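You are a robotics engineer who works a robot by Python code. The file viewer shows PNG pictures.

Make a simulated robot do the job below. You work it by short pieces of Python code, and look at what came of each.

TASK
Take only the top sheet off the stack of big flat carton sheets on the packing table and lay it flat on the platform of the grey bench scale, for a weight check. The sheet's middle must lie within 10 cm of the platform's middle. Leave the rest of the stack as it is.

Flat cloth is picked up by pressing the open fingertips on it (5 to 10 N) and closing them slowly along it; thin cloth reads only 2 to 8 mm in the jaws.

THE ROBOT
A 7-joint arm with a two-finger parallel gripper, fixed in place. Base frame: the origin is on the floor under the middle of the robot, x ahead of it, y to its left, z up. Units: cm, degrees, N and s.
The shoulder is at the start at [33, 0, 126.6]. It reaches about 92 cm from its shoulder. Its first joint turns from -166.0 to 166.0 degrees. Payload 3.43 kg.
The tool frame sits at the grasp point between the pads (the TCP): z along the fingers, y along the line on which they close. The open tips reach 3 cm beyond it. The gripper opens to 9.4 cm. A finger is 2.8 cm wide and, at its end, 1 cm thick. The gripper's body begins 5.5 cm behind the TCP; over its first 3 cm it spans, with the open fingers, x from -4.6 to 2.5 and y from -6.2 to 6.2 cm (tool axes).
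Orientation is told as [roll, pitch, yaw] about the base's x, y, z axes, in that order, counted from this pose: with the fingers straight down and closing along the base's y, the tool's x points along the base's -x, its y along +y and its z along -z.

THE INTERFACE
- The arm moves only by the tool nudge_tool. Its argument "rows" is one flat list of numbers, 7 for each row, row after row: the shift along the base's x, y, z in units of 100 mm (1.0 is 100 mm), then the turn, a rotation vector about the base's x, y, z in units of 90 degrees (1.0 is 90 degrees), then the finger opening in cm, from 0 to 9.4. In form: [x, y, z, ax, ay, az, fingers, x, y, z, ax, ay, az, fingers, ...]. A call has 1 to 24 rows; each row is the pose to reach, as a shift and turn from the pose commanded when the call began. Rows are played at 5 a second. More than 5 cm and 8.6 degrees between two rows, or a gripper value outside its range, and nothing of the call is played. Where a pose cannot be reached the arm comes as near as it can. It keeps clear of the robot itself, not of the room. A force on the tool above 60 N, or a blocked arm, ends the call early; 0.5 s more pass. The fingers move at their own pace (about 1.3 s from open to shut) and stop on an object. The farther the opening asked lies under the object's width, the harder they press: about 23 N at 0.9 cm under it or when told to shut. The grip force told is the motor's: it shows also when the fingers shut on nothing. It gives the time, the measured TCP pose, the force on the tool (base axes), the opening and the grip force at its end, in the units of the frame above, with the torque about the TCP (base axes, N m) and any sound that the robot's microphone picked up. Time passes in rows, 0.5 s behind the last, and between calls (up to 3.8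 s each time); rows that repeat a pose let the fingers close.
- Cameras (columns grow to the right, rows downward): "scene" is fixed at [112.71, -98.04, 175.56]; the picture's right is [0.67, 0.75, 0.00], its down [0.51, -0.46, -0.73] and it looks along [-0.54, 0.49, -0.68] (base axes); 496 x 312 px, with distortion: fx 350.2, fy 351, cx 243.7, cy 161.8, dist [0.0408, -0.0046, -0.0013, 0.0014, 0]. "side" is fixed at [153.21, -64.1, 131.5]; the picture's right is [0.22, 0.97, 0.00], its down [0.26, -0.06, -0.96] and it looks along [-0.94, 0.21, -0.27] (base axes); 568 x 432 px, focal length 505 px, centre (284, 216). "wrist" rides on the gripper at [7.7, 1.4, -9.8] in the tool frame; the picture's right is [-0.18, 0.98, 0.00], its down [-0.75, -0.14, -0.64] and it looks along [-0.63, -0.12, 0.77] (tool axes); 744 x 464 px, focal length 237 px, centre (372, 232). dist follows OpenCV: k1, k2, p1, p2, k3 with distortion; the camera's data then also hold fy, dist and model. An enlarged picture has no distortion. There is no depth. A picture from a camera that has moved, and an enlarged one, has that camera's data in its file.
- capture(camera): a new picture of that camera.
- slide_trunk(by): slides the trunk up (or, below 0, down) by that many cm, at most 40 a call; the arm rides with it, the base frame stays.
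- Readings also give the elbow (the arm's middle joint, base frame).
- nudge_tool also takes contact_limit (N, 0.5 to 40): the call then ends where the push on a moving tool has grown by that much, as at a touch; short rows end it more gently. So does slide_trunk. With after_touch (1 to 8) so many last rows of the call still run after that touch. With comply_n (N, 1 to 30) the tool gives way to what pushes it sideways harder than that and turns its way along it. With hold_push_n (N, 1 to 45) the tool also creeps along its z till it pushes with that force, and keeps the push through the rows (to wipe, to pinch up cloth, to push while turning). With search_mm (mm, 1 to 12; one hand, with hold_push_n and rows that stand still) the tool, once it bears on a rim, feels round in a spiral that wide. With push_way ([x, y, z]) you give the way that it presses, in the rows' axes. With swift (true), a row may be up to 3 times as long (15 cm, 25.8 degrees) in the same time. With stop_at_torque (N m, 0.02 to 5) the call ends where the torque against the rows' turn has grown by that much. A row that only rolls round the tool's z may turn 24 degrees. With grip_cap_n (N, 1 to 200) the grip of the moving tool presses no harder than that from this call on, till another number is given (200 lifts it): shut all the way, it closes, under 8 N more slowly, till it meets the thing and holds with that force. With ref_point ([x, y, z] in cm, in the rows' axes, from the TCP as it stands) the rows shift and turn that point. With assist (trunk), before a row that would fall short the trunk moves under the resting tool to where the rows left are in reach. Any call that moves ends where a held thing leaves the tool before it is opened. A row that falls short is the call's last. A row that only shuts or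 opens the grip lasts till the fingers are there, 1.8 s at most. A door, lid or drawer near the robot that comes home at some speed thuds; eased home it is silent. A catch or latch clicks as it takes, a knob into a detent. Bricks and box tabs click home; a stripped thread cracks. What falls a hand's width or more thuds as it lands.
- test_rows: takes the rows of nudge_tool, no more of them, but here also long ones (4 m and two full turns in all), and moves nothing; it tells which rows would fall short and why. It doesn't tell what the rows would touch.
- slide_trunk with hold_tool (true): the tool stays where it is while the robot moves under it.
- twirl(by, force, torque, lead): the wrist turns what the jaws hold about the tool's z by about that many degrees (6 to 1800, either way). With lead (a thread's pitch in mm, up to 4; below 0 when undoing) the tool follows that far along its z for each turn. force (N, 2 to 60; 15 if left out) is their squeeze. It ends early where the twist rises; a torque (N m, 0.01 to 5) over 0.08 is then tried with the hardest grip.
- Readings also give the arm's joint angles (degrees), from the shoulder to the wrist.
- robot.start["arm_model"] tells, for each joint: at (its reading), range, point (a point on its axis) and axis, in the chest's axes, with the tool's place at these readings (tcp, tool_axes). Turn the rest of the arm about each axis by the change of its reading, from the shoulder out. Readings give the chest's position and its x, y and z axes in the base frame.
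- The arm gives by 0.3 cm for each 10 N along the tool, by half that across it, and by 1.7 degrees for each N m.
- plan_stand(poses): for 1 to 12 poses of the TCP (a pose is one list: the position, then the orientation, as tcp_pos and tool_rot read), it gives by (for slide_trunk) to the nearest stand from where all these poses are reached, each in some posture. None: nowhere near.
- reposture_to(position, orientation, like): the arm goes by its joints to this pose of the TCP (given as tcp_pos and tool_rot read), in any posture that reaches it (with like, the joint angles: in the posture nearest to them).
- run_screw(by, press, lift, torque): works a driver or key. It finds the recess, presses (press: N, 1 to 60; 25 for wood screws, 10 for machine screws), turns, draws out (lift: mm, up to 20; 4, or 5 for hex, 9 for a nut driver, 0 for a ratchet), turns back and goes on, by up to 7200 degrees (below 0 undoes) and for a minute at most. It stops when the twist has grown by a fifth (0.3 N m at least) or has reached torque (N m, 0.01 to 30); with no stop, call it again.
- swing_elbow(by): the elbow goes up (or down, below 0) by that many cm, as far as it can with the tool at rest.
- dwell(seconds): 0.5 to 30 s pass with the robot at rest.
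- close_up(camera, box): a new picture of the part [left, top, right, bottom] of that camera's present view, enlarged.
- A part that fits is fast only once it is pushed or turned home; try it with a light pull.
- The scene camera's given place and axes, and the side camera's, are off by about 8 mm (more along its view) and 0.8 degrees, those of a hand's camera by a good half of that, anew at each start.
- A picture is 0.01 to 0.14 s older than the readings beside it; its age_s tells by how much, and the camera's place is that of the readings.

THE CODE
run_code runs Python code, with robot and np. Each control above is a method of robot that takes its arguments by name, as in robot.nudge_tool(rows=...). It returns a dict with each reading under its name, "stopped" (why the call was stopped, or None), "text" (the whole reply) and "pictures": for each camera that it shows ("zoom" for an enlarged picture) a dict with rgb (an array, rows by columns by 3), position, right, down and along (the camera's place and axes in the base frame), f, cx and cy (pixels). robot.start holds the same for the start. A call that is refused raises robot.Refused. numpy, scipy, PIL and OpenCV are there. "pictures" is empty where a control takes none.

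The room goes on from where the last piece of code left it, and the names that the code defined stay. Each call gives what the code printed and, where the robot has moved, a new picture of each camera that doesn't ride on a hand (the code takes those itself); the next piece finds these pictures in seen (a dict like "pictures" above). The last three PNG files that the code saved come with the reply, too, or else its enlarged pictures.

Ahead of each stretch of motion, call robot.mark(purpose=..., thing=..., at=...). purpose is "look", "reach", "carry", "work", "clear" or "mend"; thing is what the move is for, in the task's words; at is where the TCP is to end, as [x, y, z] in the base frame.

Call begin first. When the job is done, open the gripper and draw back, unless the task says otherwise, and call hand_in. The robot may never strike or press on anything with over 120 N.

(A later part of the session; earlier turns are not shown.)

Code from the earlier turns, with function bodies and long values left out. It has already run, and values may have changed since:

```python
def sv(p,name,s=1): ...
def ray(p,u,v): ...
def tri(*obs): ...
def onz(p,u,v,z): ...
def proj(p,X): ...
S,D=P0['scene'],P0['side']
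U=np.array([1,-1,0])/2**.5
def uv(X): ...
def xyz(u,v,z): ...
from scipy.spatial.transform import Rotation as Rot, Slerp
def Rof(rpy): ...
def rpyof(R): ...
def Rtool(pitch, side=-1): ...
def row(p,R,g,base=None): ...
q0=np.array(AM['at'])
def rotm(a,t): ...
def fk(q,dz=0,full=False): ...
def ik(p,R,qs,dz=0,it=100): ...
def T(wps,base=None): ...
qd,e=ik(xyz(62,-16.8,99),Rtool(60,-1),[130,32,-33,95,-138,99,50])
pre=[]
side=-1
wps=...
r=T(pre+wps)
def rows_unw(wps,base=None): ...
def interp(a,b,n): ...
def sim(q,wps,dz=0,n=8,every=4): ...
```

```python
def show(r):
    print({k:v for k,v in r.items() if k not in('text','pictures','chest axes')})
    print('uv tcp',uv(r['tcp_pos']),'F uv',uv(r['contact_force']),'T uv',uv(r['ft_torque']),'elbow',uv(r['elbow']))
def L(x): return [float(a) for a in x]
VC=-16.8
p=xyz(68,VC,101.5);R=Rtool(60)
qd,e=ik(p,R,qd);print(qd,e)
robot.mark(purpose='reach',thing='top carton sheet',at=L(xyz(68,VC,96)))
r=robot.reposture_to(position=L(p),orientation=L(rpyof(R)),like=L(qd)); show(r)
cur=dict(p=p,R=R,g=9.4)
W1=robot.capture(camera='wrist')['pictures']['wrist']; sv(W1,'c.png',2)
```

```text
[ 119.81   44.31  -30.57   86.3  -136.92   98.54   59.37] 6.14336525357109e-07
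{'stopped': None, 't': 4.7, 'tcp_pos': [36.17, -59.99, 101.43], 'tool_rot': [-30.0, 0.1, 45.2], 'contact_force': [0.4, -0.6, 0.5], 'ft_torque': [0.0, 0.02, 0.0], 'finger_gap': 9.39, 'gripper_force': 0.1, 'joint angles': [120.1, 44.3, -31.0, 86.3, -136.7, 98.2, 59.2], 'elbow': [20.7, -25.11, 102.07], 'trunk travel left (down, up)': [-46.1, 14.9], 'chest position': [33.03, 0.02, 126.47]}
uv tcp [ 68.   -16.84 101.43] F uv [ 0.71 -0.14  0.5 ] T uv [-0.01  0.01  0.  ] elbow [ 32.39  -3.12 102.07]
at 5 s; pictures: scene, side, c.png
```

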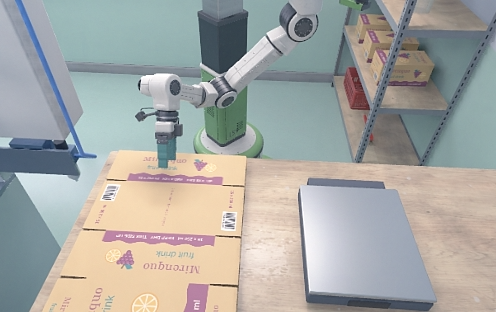

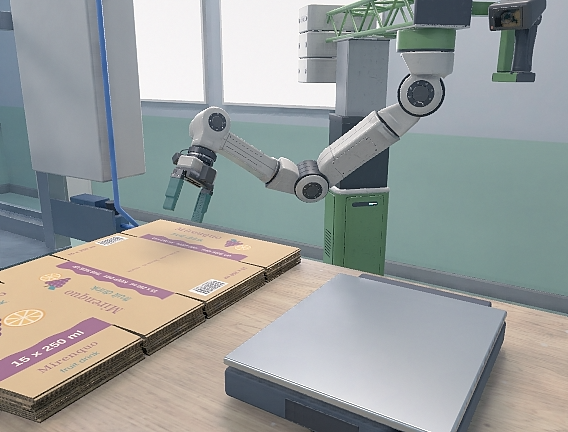

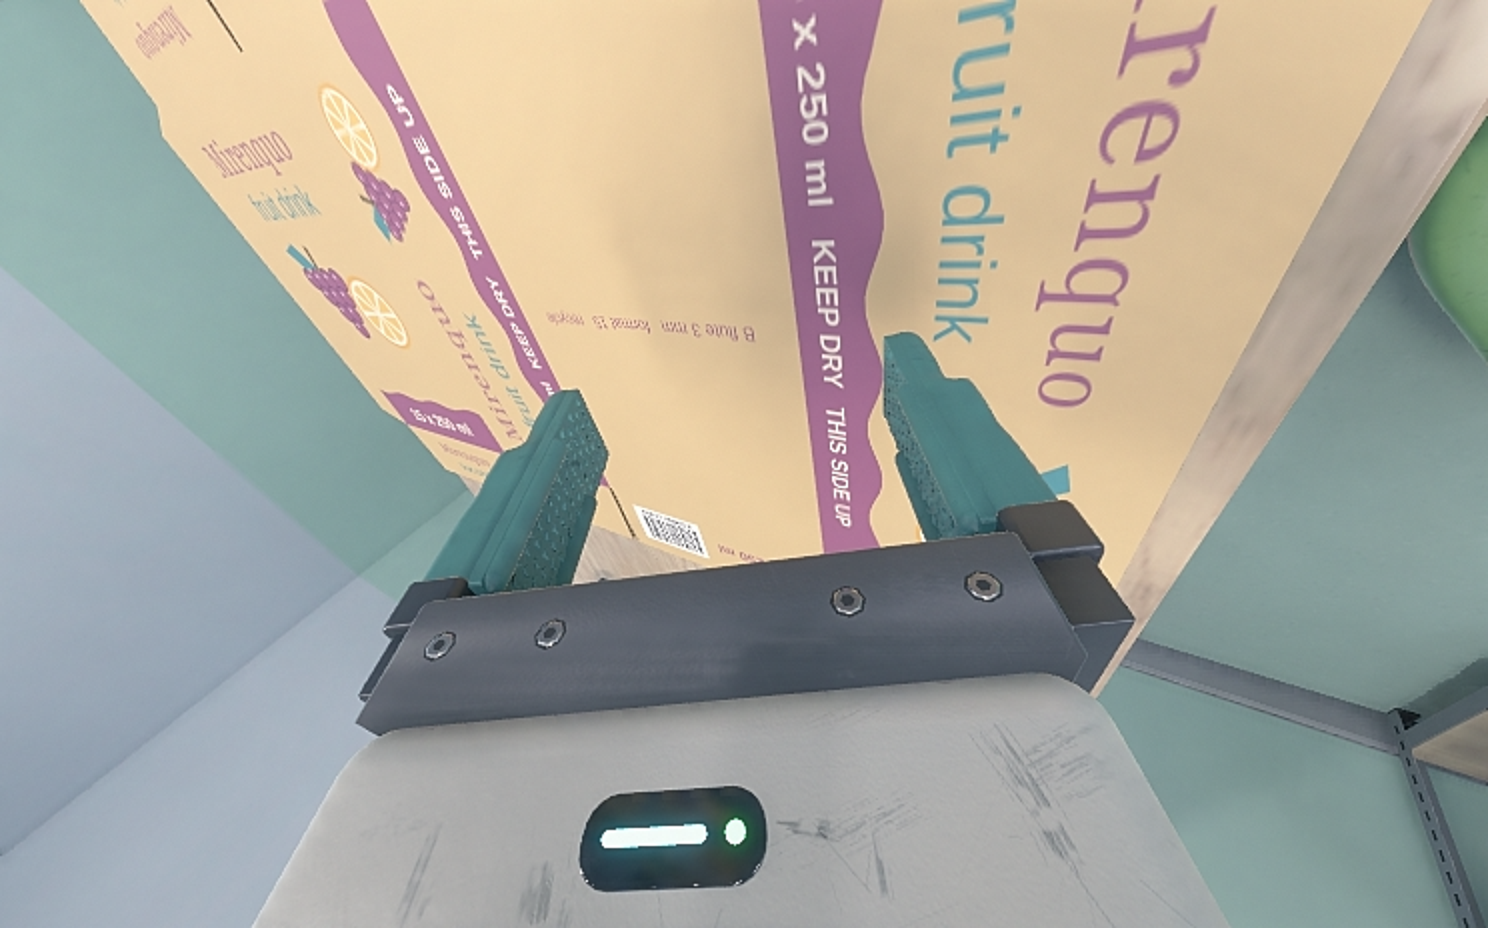

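```python
print('edge',uv(onz(W1,1430/2,2/2,91.9)),uv(onz(W1,1125/2,590/2,91.9)),'table',uv(onz(W1,1486/2,120/2,88.2)),uv(onz(W1,1130/2,645/2,88.2)),'mid',uv(onz(W1,700/2,329/2,91.9)))
def go(wps,**kw):
    global cur
    r=robot.nudge_tool(rows=rows_unw(wps),**kw)
    if r['stopped'] or 'hold_push_n' in kw or 'contact_limit' in kw: cur=dict(p=np.array(r['tcp_pos'],float),R=wps[-1][1] if not r['stopped'] else Rof(r['tool_rot']),g=wps[-1][2])
    else: cur=dict(p=np.array(wps[-1][0]),R=wps[-1][1],g=wps[-1][2])
    show(r); return r
zs=[100.5,99.5,98.5,97.7,97.2,96.9,96.7,96.5,96.35,96.2,96.05,95.9,95.75,95.6,95.45,95.3,95.1,94.9]
r=go([(xyz(68,VC,z),Rtool(60),4.0) for z in zs],contact_limit=2.5)
print(r['text'])
W2=robot.capture(camera='wrist')['pictures']['wrist']; sv(W2,'c.png',2)
```

```text
edge [ 56.97 -23.19  91.9 ] [56.65 -4.46 91.9 ] table [ 53.88 -20.41  88.2 ] [54.08  4.44 88.2 ] mid [ 76.39 -15.22  91.9 ]
{'stopped': "stopped in row 16: the force on the tool changed by as much as was asked; the commanded pose now lies on the row's line, as far along as the tool got", 't': 9.2, 'tcp_pos': [36.23, -59.98, 95.63], 'tool_rot': [-30.2, 0.1, 45.1], 'contact_force': [-0.8, -0.3, 1.0], 'ft_torque': [-0.01, 0.02, 0.02], 'finger_gap': 3.97, 'gripper_force': 0.0, 'joint angles': [121.0, 39.3, -32.4, 83.9, -139.1, 92.5, 55.4], 'elbow': [21.32, -23.17, 99.85], "joints allow a turn about the tool's z of": [130.0, -240.0], 'trunk travel left (down, up)': [-46.1, 14.9], 'chest position': [33.03, 0.02, 126.47], 'stopped in row 16': "the force on the tool changed by as much as was asked; the commanded pose now lies on the row's line, as far along as the tool got"}
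uv tcp [ 68.03 -16.79  95.63] F uv [-0.35 -0.78  1.  ] T uv [-0.02  0.01  0.02] elbow [31.46 -1.31 99.85]
t: 9.2
tcp_pos: [36.23, -59.98, 95.63]
tool_rot: [-30.2, 0.1, 45.1]
contact_force: [-0.8, -0.3, 1.0]
ft_torque: [-0.01, 0.02, 0.02]
finger_gap: 3.97
gripper_force: 0.0
joint angles: [121.0, 39.3, -32.4, 83.9, -139.1, 92.5, 55.4]
elbow: [21.32, -23.17, 99.85]
joints allow a turn about the tool's z of: [130.0, -240.0]
trunk travel left (down, up): [-46.1, 14.9]
chest position: [33.03, 0.02, 126.47]
chest axes: [[1.0, 0.0, 0.0], [0.0, 1.0, 0.0001], [0.0, -0.0001, 1.0]]
stopped in row 16: the force on the tool changed by as much as was asked; the commanded pose now lies on the row's line, as far along as the tool got
at 9 s; pictures: scene, side, c.png
```

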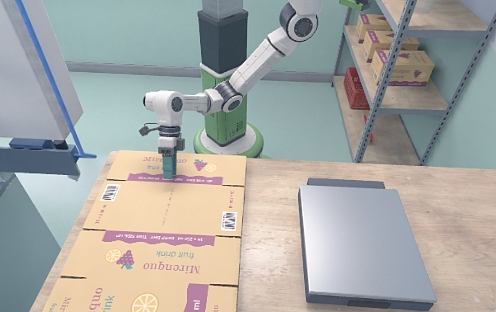

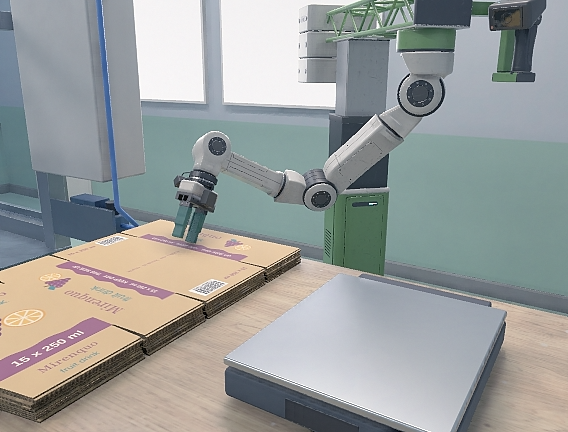

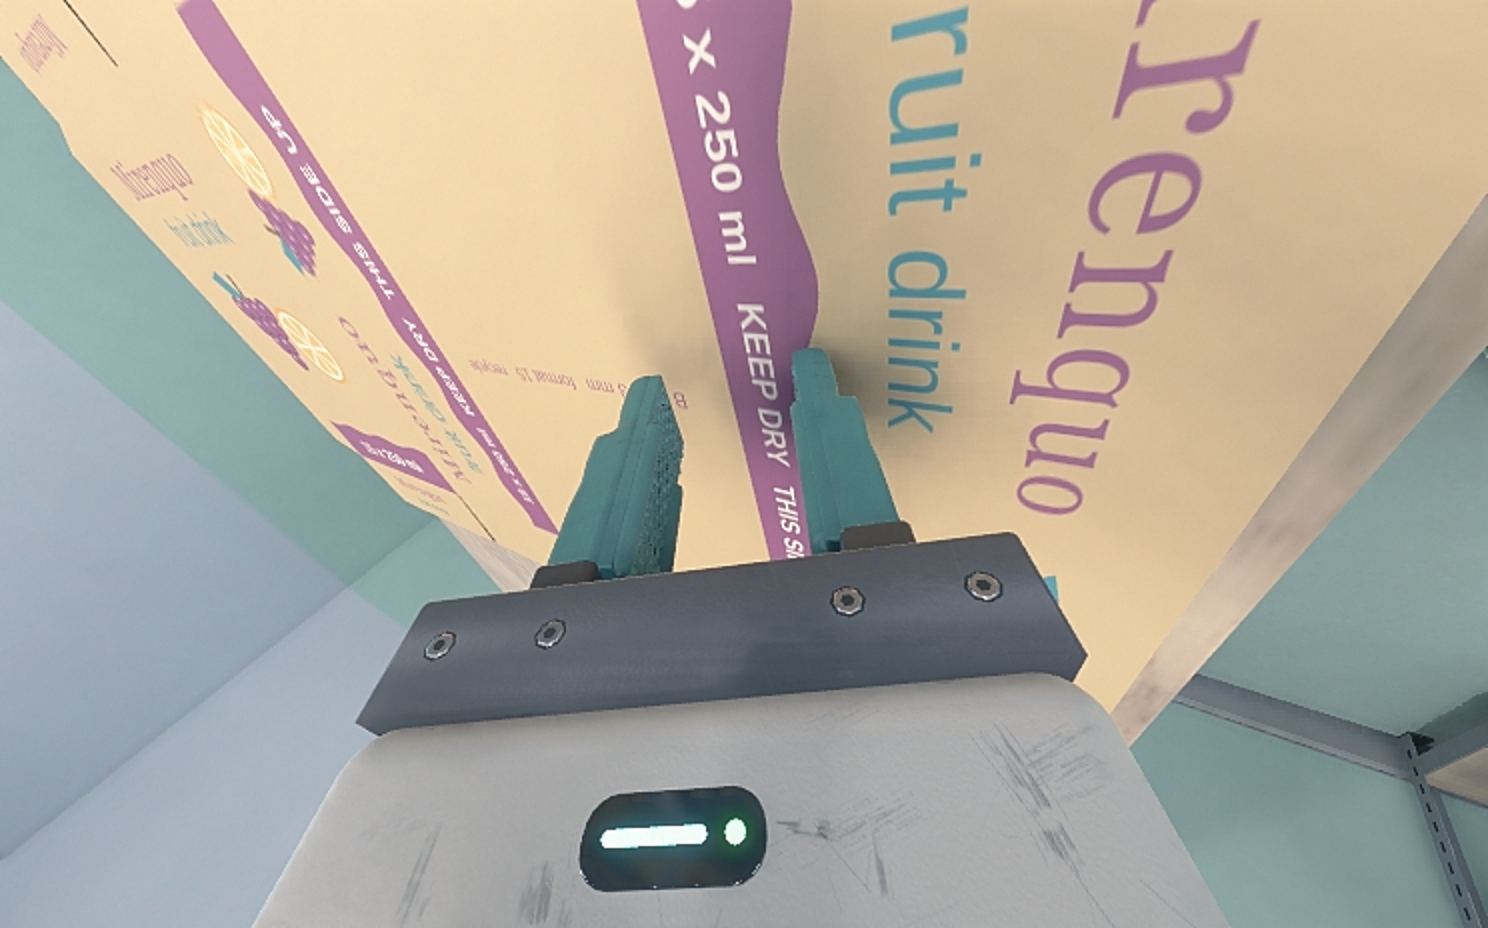

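```python
print('edge',uv(onz(W2,1486/2,198/2,91.6)),uv(onz(W2,1116/2,722/2,91.6)),'mid',uv(onz(W2,600/2,383/2,91.6)))
robot.mark(purpose='work',thing='top carton sheet',at=L(xyz(60,VC,95.5)))
b=cur['p'].copy(); Rc=cur['R']
ds=[0,0,0.2,0.6,1.2,1.8,2.4,3.0]
r=go([(b-d*U,Rc,4.0) for d in ds],hold_push_n=4.5,push_way=[0,0,-1])
W3=robot.capture(camera='wrist')['pictures']['wrist']; sv(W3,'c.png',2)
z=robot.close_up(camera='side',box=[0,300,170,432])['pictures']['zoom']; sv(z,'a.png',1.5)
z=robot.close_up(camera='side',box=[220,215,340,305])['pictures']['zoom']; sv(z,'b.png',1.5)
```

```text
edge [ 56.84 -21.07  91.6 ] [56.64 -3.03 91.6 ] mid [ 78.1  -15.18  91.6 ]
{'stopped': None, 't': 11.3, 'tcp_pos': [34.21, -57.86, 95.7], 'tool_rot': [-30.3, 0.0, 44.9], 'contact_force': [2.0, -1.3, 6.4], 'ft_torque': [-0.03, -0.06, -0.05], 'finger_gap': 3.86, 'gripper_force': 0.1, 'joint angles': [124.8, 36.5, -32.6, 88.5, -138.9, 94.9, 54.0], 'elbow': [20.77, -21.55, 98.75], "joints allow a turn about the tool's z of": [130.0, -240.0], 'trunk travel left (down, up)': [-46.1, 14.9], 'chest position': [33.02, 0.03, 126.47]}
uv tcp [ 65.1  -16.72  95.7 ] F uv [2.33 0.49 6.4 ] T uv [ 0.02 -0.06 -0.05] elbow [29.92 -0.55 98.75]
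at 11 s; pictures: scene, side, c.png, a.png, b.png
```

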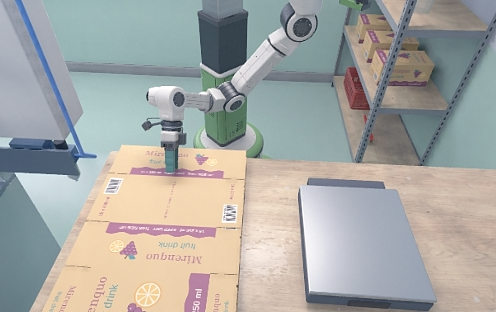

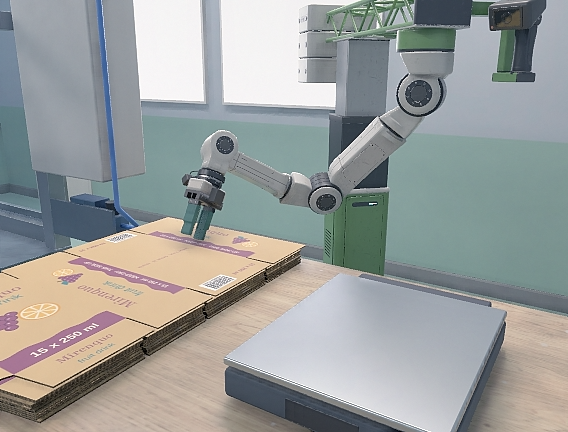

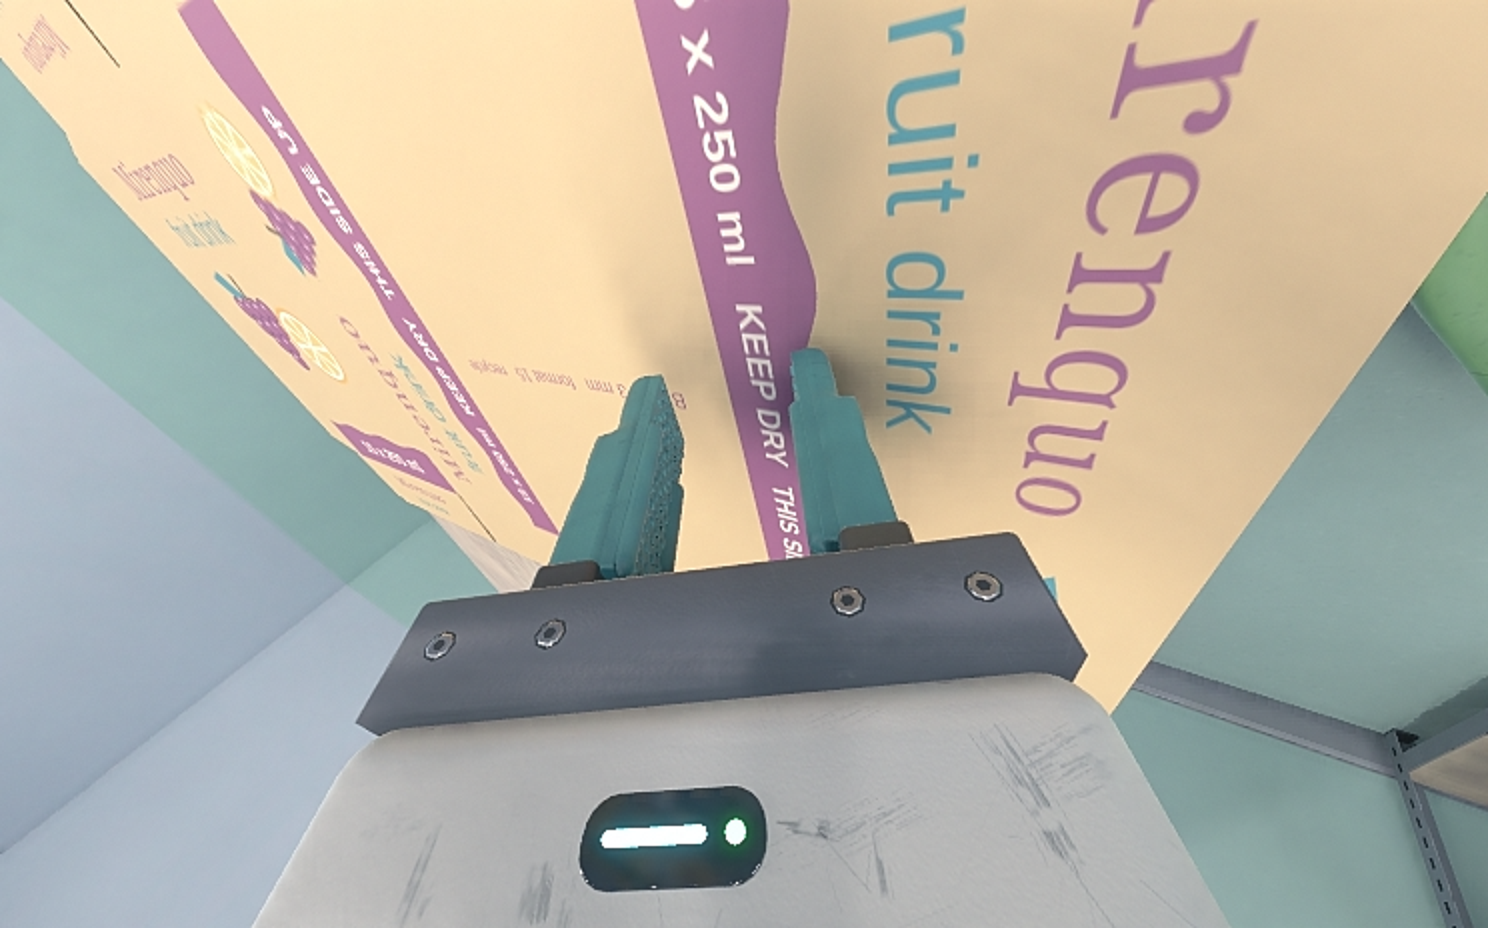

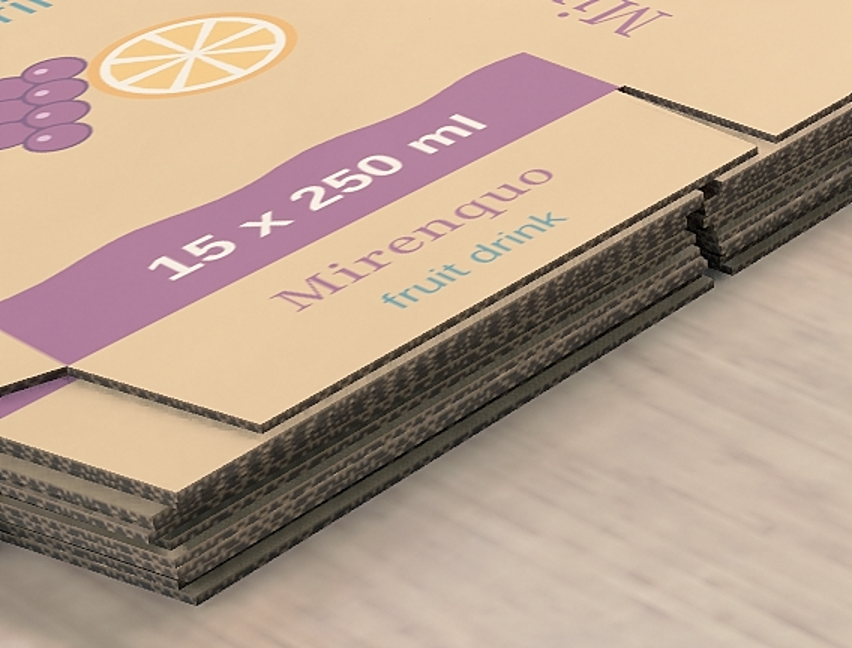

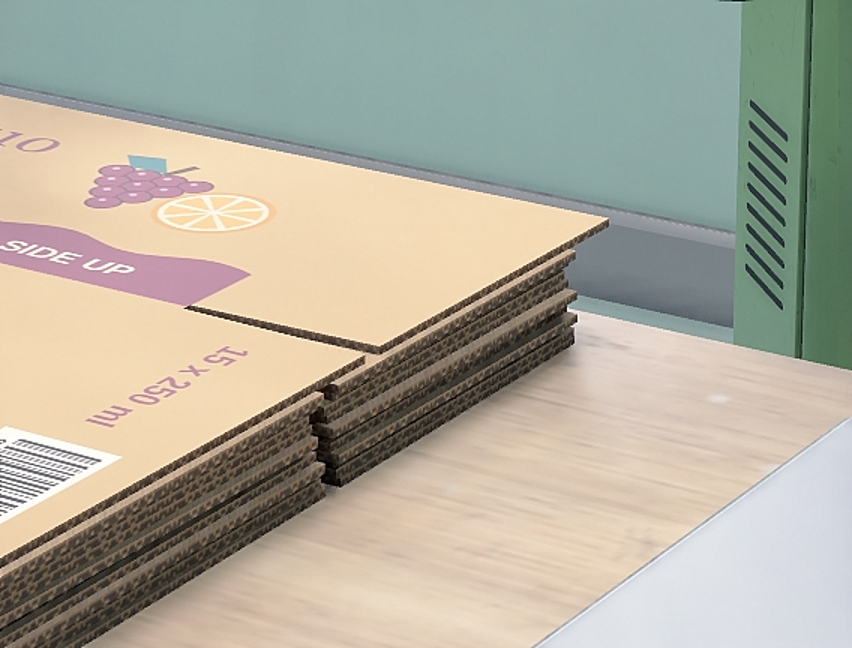

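```python
b=cur['p'].copy(); Rc=cur['R']
ds=[0.4,1.1,1.9,2.7,3.5,4.2,4.6]
r=go([(b-d*U,Rc,4.0) for d in ds],hold_push_n=4.5,push_way=[0,0,-1])
W4=robot.capture(camera='wrist')['pictures']['wrist']; sv(W4,'c.png',2)
za=robot.close_up(camera='scene',box=[90,115,270,215])['pictures']['zoom']; sv(za,'a.png',2)
zb=robot.close_up(camera='side',box=[220,215,340,305])['pictures']['zoom']; sv(zb,'b.png',1.5)
```

```text
{'stopped': None, 't': 13.1, 'tcp_pos': [30.95, -54.64, 95.68], 'tool_rot': [-30.4, 0.2, 45.1], 'contact_force': [1.1, -1.6, 3.2], 'ft_torque': [-0.07, -0.03, 0.02], 'finger_gap': 3.9, 'gripper_force': 0.1, 'joint angles': [130.7, 32.8, -32.6, 94.7, -138.4, 98.9, 51.1], 'elbow': [19.89, -18.66, 97.05], "joints allow a turn about the tool's z of": [130.0, -240.0], 'trunk travel left (down, up)': [-46.1, 14.9], 'chest position': [33.02, 0.02, 126.47]}
uv tcp [ 60.52 -16.75  95.68] F uv [ 1.91 -0.35  3.2 ] T uv [-0.03 -0.07  0.02] elbow [27.26  0.87 97.05]
at 13 s; pictures: scene, side, c.png, a.png, b.png
```

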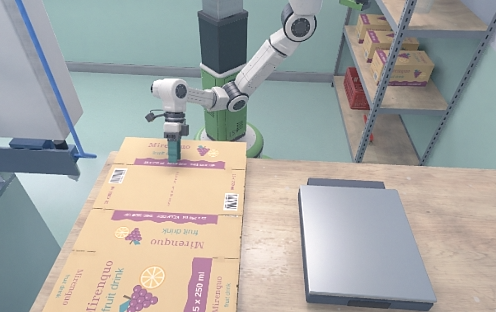

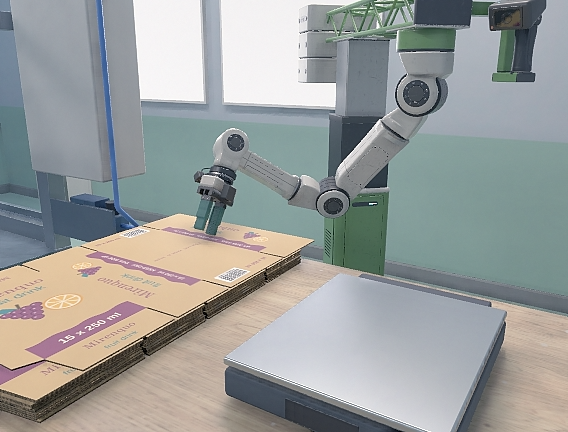

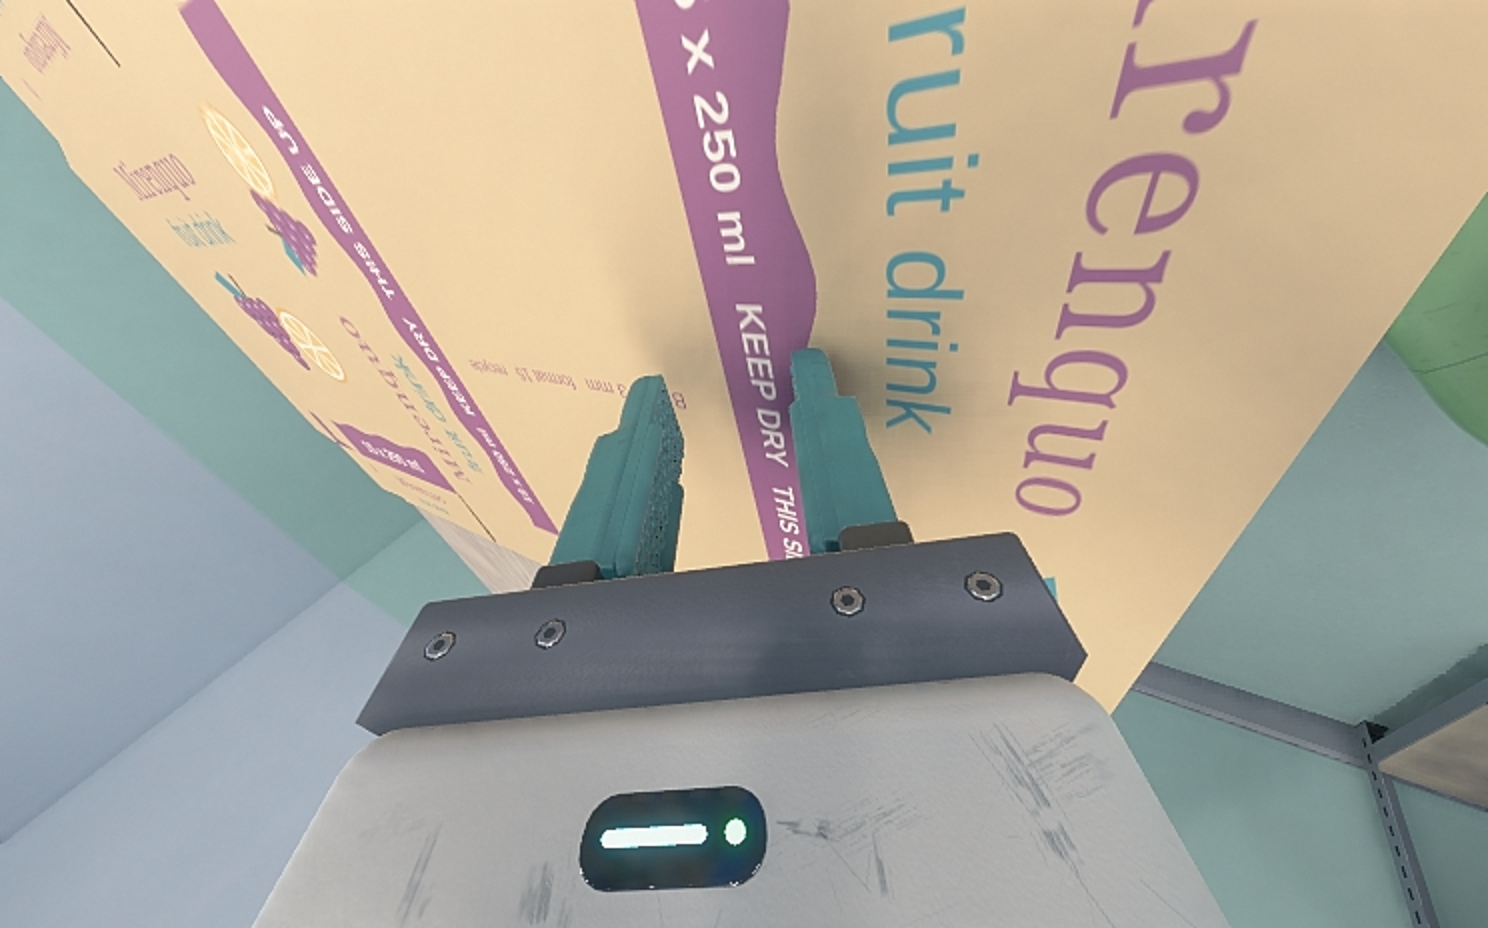

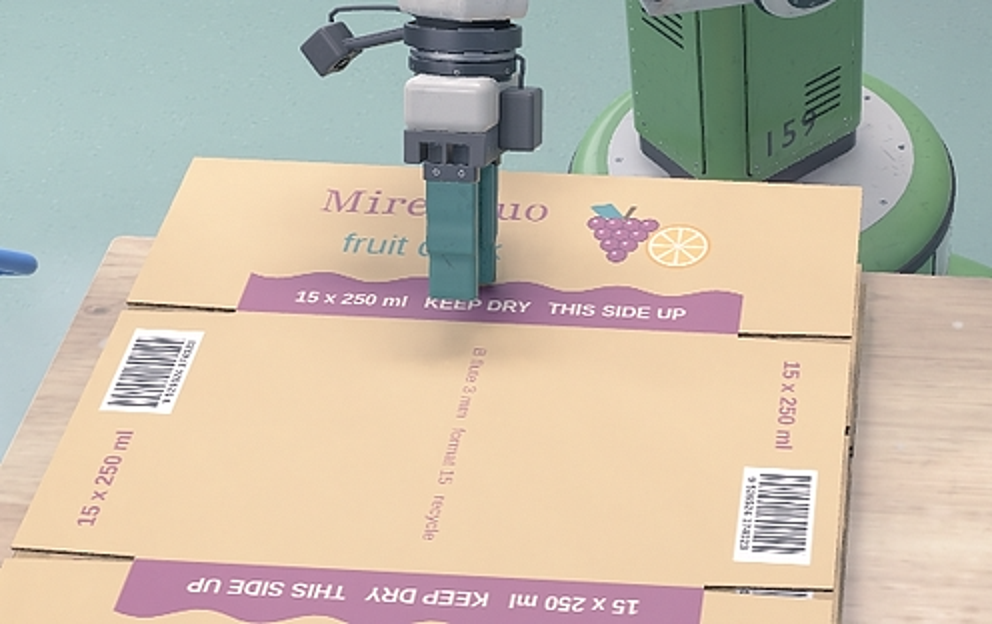

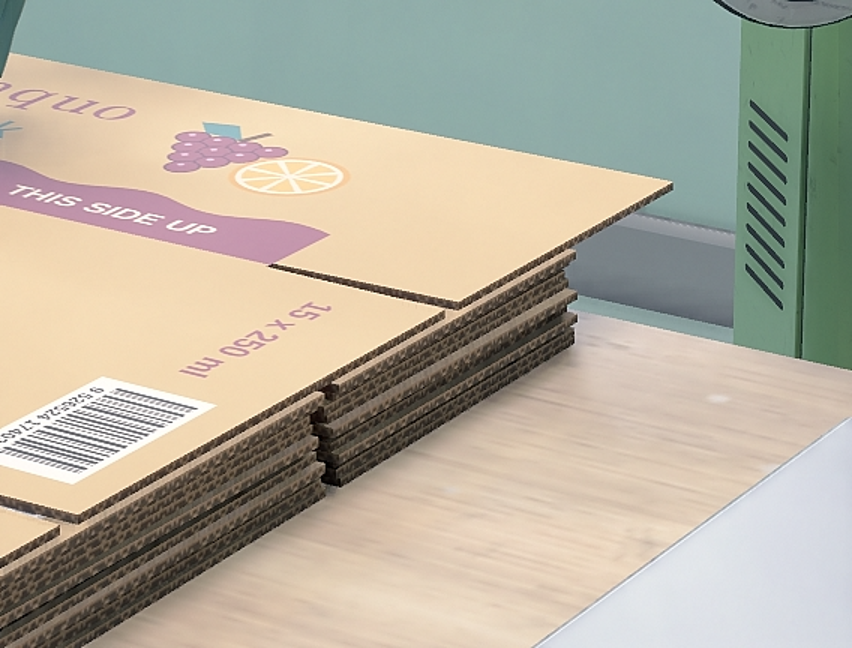

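```python
from scipy.interpolate import PchipInterpolator
print('corners',uv(onz(za,194/2,157/2,91.65)),uv(onz(za,862/2,187/2,91.65)),'finger edge',uv(onz(za,496/2,283/2,91.9)))
VC=-15.8
K=np.array([[0,60.52,-16.75,95.68,59.6],[2,60.0,-16.7,97.6,58],[5,55,-16.4,98.4,45],[8,49,-16.1,97.9,30],[11,45,VC,96,15],[13,43.8,VC,93.6,5],[15,44.0,VC,91.8,0],[16,44.6,VC,91.5,0]])
f=PchipInterpolator(K[:,0],K[:,1:])
path=[(xyz(*f(i)[:3]),Rtool(f(i)[3]),4.0) for i in range(1,17)]
for p,R,g in path:
    cl=[]
    for yy,zz in [(3,3),(2,3),(3.7,0.3),(6.2,-5.5),(6.5,-12)]:
        q=uv(p+R@np.array([0,yy,zz])); cl.append(np.hypot(max(0,49-q[0]),q[2]-91.6))
    print(uv(p),np.round(cl,1))
t=robot.test_rows(rows=rows_unw(path))['text'];print(t)
if t.startswith('every'):
    robot.mark(purpose='reach',thing='top carton sheet',at=L(xyz(51.8,VC,91.5)))
    r=go(path)
    W5=robot.capture(camera='wrist')['pictures']['wrist']; sv(W5,'c.png',2)
    za=robot.close_up(camera='scene',box=[90,100,270,215])['pictures']['zoom']; sv(za,'a.png',2)
```

```text
corners [ 47.98 -40.01  91.65] [48.66  5.9  91.65] finger edge [ 59.74 -16.86  91.9 ]
[ 60.37 -16.73  96.84] [ 1.1  1.6  3.1  6.8 12.2]
[ 60.  -16.7  97.6] [ 1.9  2.4  3.8  7.4 12.8]
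[ 58.92 -16.63  98.  ] [ 2.2  2.8  4.   7.4 12.7]
[ 57.01 -16.51  98.29] [ 2.5  3.1  4.1  6.9 12.6]
[ 55.  -16.4  98.4] [ 2.6  3.3  4.   6.7 12.8]
[ 52.99 -16.3   98.33] [ 2.5  3.3  3.7  7.  13.3]
[ 50.86 -16.2   98.15] [ 2.4  3.2  3.4  7.7 14.2]
[ 49.  -16.1  97.9] [ 2.2  3.1  3.4  8.7 15.2]
[ 47.43 -15.98  97.48] [ 1.9  2.8  3.7  9.5 16. ]
[ 46.04 -15.86  96.81] [ 1.8  2.4  4.3 10.3 16.8]
[ 45.  -15.8  96. ] [ 2.   2.3  4.7 10.9 17.3]
[ 44.2  -15.8   94.85] [ 2.3  2.3  5.1 11.4 17.8]
[ 43.8 -15.8  93.6] [ 2.8  2.4  5.5 11.8 18. ]
[ 43.85 -15.8   92.55] [ 3.1  2.5  5.7 12.  18.1]
[ 44.  -15.8  91.8] [ 3.4  2.7  5.9 12.1 18.1]
[ 44.6 -15.8  91.5] [ 3.4  2.5  5.6 11.7 17.7]
every row is in reach
{'stopped': None, 't': 16.6, 'tcp_pos': [20.29, -42.73, 91.35], 'tool_rot': [-90.0, -0.4, 45.0], 'contact_force': [0.1, -0.3, 0.0], 'ft_torque': [0.03, -0.03, 0.0], 'finger_gap': 3.96, 'gripper_force': 0.1, 'joint angles': [142.4, 4.0, -9.0, 84.1, -89.4, 88.5, -1.6], 'elbow': [28.58, -4.31, 89.78], "joints allow a turn about the tool's z of": [170.0, -170.0], 'trunk travel left (down, up)': [-46.1, 14.9], 'chest position': [33.02, 0.03, 126.47]}
uv tcp [ 44.56 -15.87  91.35] F uv [ 0.28 -0.14  0.  ] T uv [0.04 0.   0.  ] elbow [23.26 17.16 89.78]
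at 17 s; pictures: scene, side, c.png, a.png
```

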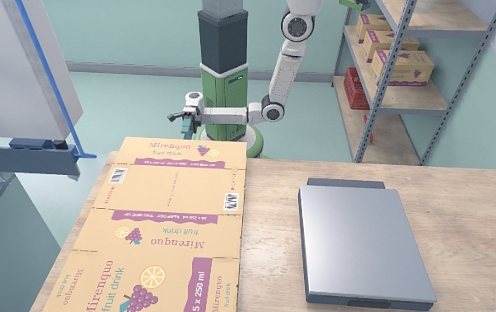

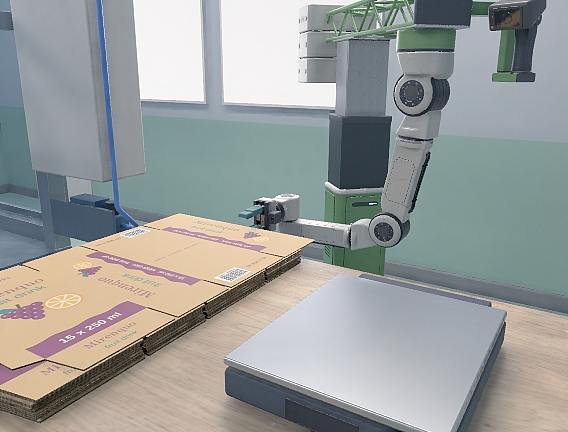

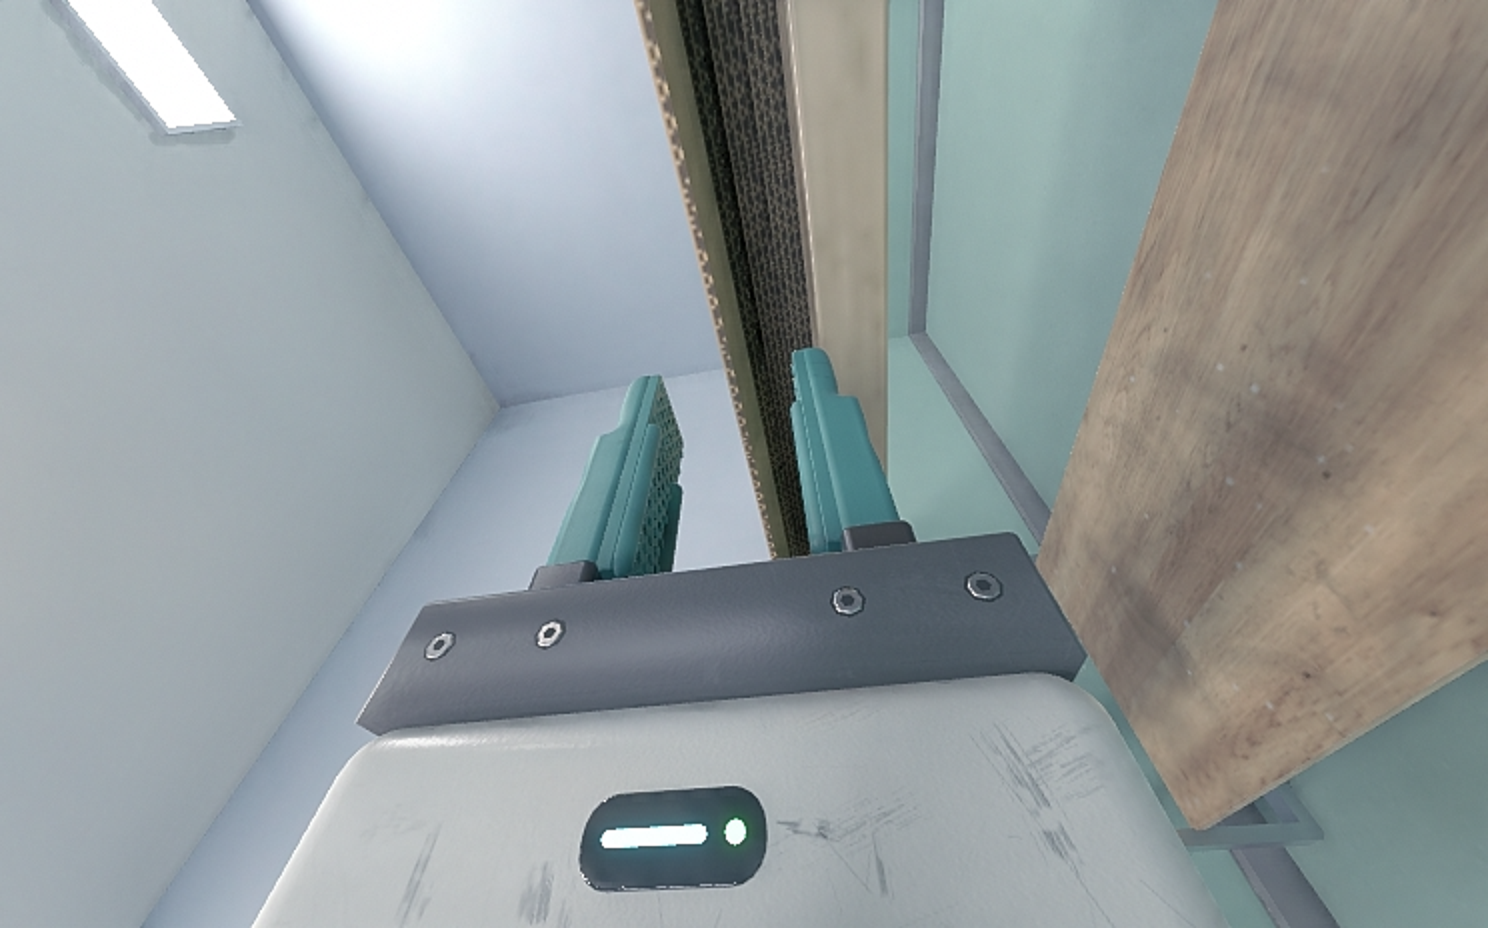

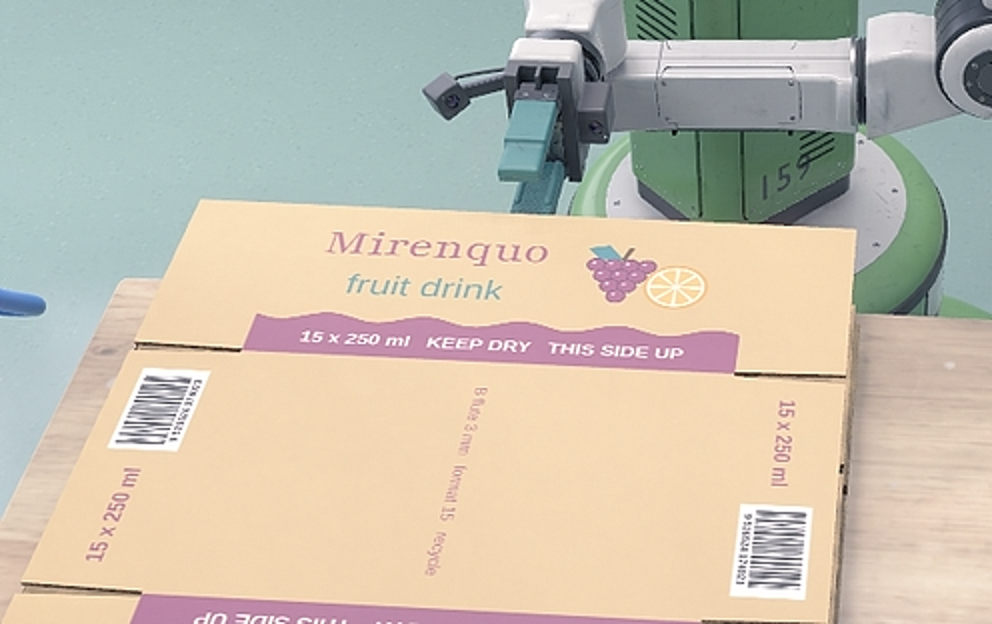

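```python
def onu(p,a,b,u):
    o,d=ray(p,a,b); return uv(o+d*(u-o@U)/(d@U))
print('edge',onu(W5,643/2,5/2,49.1),onu(W5,705/2,268/2,49.1),onu(W5,730/2,375/2,49.1),onu(W5,770/2,545/2,49.1))
print('tips',onu(W5,660/2,376/2,47.56),onu(W5,793/2,351/2,47.56))
print('table',onu(W5,785/2,5/2,53.5),onu(W5,810/2,330/2,53.5))
print('stack top',onu(W5,678/2,5/2,56.4),onu(W5,748/2,360/2,56.4),'bottom',onu(W5,776/2,5/2,56.4),onu(W5,808/2,330/2,56.4))
z=robot.close_up(camera='wrist',box=[280,140,460,290])['pictures']['zoom']
```

```text
edge [ 49.1  -25.05  91.7 ] [ 49.1  -19.37  91.72] [ 49.1  -15.75  91.74] [49.1  -6.72 91.78]
tips [ 47.56 -16.97  93.64] [ 47.56 -17.02  89.53]
table [ 53.5  -24.71  88.3 ] [ 53.5  -14.79  88.62]
stack top [ 56.4  -25.56  91.55] [ 56.4  -12.43  91.68] bottom [ 56.4  -24.94  88.37] [ 56.4  -13.45  88.54]
at 17 s; pictures: 042_zoom.png
```

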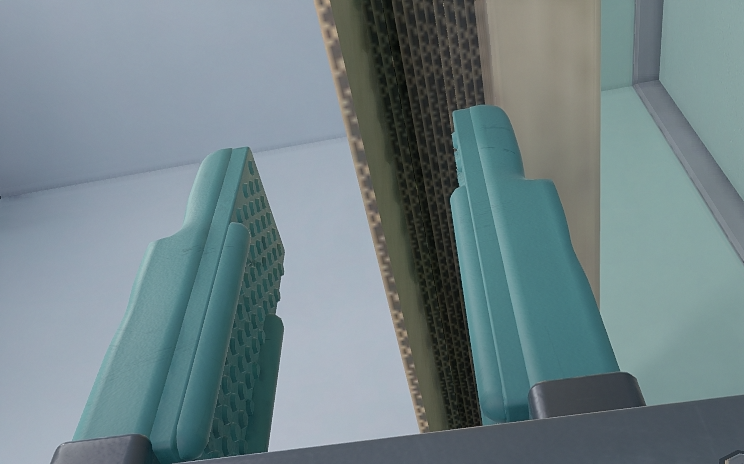

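```python
cur=dict(p=np.array(r['tcp_pos'],float),R=Rof(r['tool_rot']),g=4.0)
us=[45.4,46.7,48.2,49.6,50.8,51.5,51.8]
path=[(xyz(u,VC,91.52),Rtool(0),2.2) for u in us]+[(xyz(51.8,VC,91.52),Rtool(0),0)]*3
r=go(path)
W6=robot.capture(camera='wrist')['pictures']['wrist']; sv(W6,'c.png',2)
z=robot.close_up(camera='wrist',box=[280,140,460,290])['pictures']['zoom']; sv(z,'b.png',1.5)
```

```text
{'stopped': None, 't': 19.6, 'tcp_pos': [25.52, -47.78, 91.52], 'tool_rot': [-90.0, 0.0, 45.0], 'contact_force': [0.2, -0.7, -0.5], 'mean force': [0.42, -0.24, 0.16], 'ft_torque': [0.02, -0.07, -0.01], 'finger_gap': 0.69, 'gripper_force': 23.1, 'joint angles': [134.9, 5.0, -12.8, 83.1, -88.5, 77.3, -2.1], 'elbow': [28.87, -5.46, 89.94], "joints allow a turn about the tool's z of": [170.0, -170.0], 'trunk travel left (down, up)': [-46.1, 14.9], 'chest position': [33.03, 0.02, 126.47]}
uv tcp [ 51.83 -15.74  91.52] F uv [ 0.64 -0.35 -0.5 ] T uv [ 0.06 -0.04 -0.01] elbow [24.27 16.55 89.94]
at 20 s; pictures: scene, side, c.png, b.png
```

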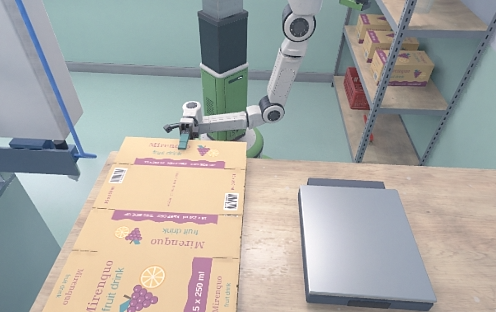

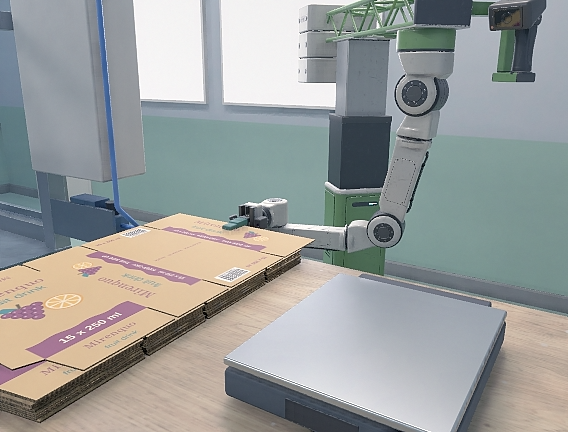

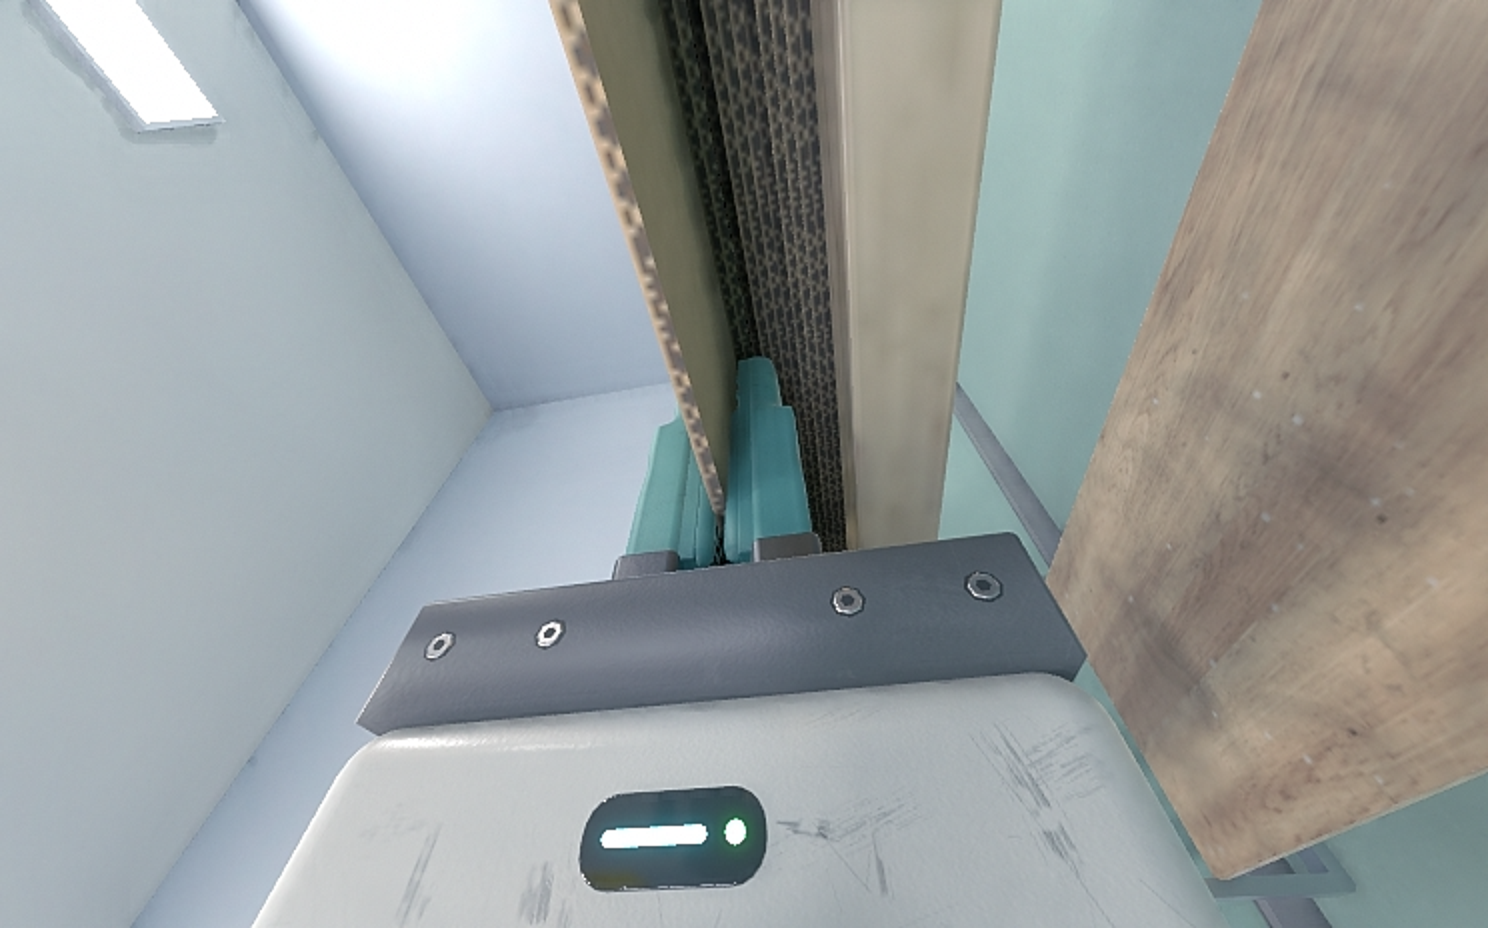

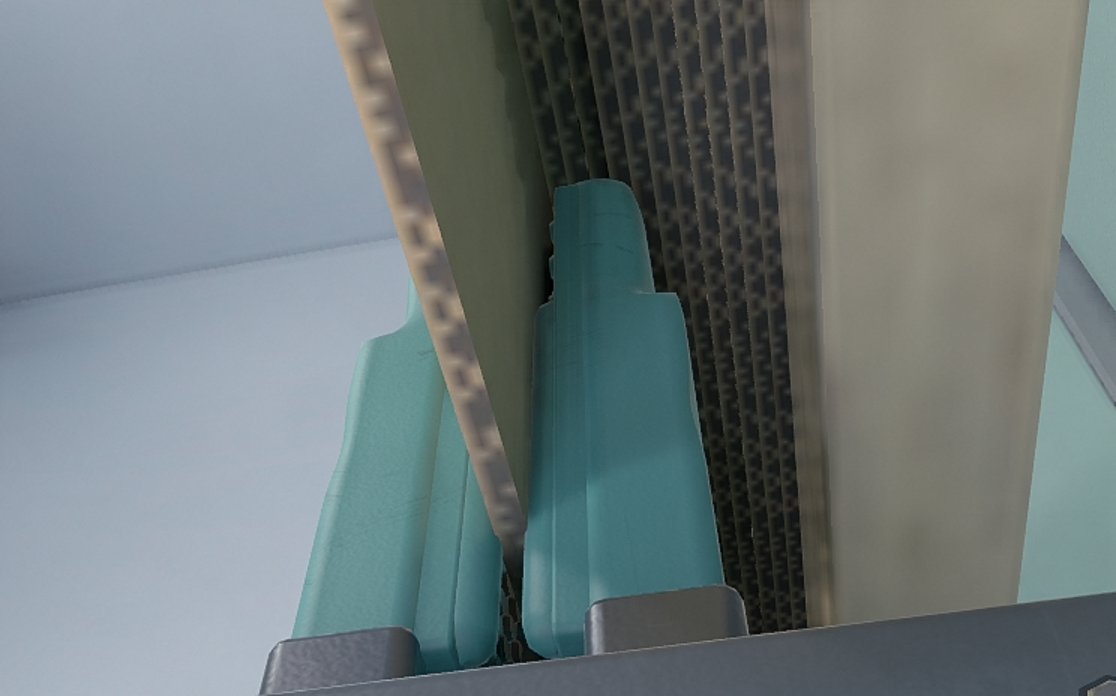

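```python
robot.mark(purpose='carry',thing='top carton sheet',at=L(xyz(57,40,94.6)))
def ease(s): return 3*s*s-2*s**3
n=11
path=[(xyz(51.8,VC,91.52+8.5*ease(i/n)),Rtool(-5*ease(i/n)),0) for i in range(1,n+1)]
r=go(path)
W7=robot.capture(camera='wrist')['pictures']['wrist']; sv(W7,'c.png',2)
D7=robot.capture(camera='side')['pictures']['side']; sv(D7,'b.png',2.5)
S7=robot.capture(camera='scene')['pictures']['scene']; sv(S7,'a.png',3)
```

```text
{'stopped': None, 't': 22.3, 'tcp_pos': [25.45, -47.76, 99.85], 'tool_rot': [-94.8, 0.2, 44.9], 'contact_force': [0.7, 0.2, -0.4], 'ft_torque': [0.34, 0.37, -0.03], 'finger_gap': 0.7, 'gripper_force': 23.0, 'joint angles': [133.0, 6.5, -11.2, 93.0, -86.1, 76.1, 8.3], 'elbow': [28.05, -6.04, 90.36], "joints allow a turn about the tool's z of": [160.0, -180.0], 'trunk travel left (down, up)': [-46.1, 14.9], 'chest position': [33.03, 0.02, 126.47]}
uv tcp [ 51.77 -15.78  99.85] F uv [ 0.35  0.64 -0.4 ] T uv [-0.02  0.5  -0.03] elbow [24.11 15.56 90.36]
at 22 s; pictures: scene, side, c.png, b.png, a.png
```

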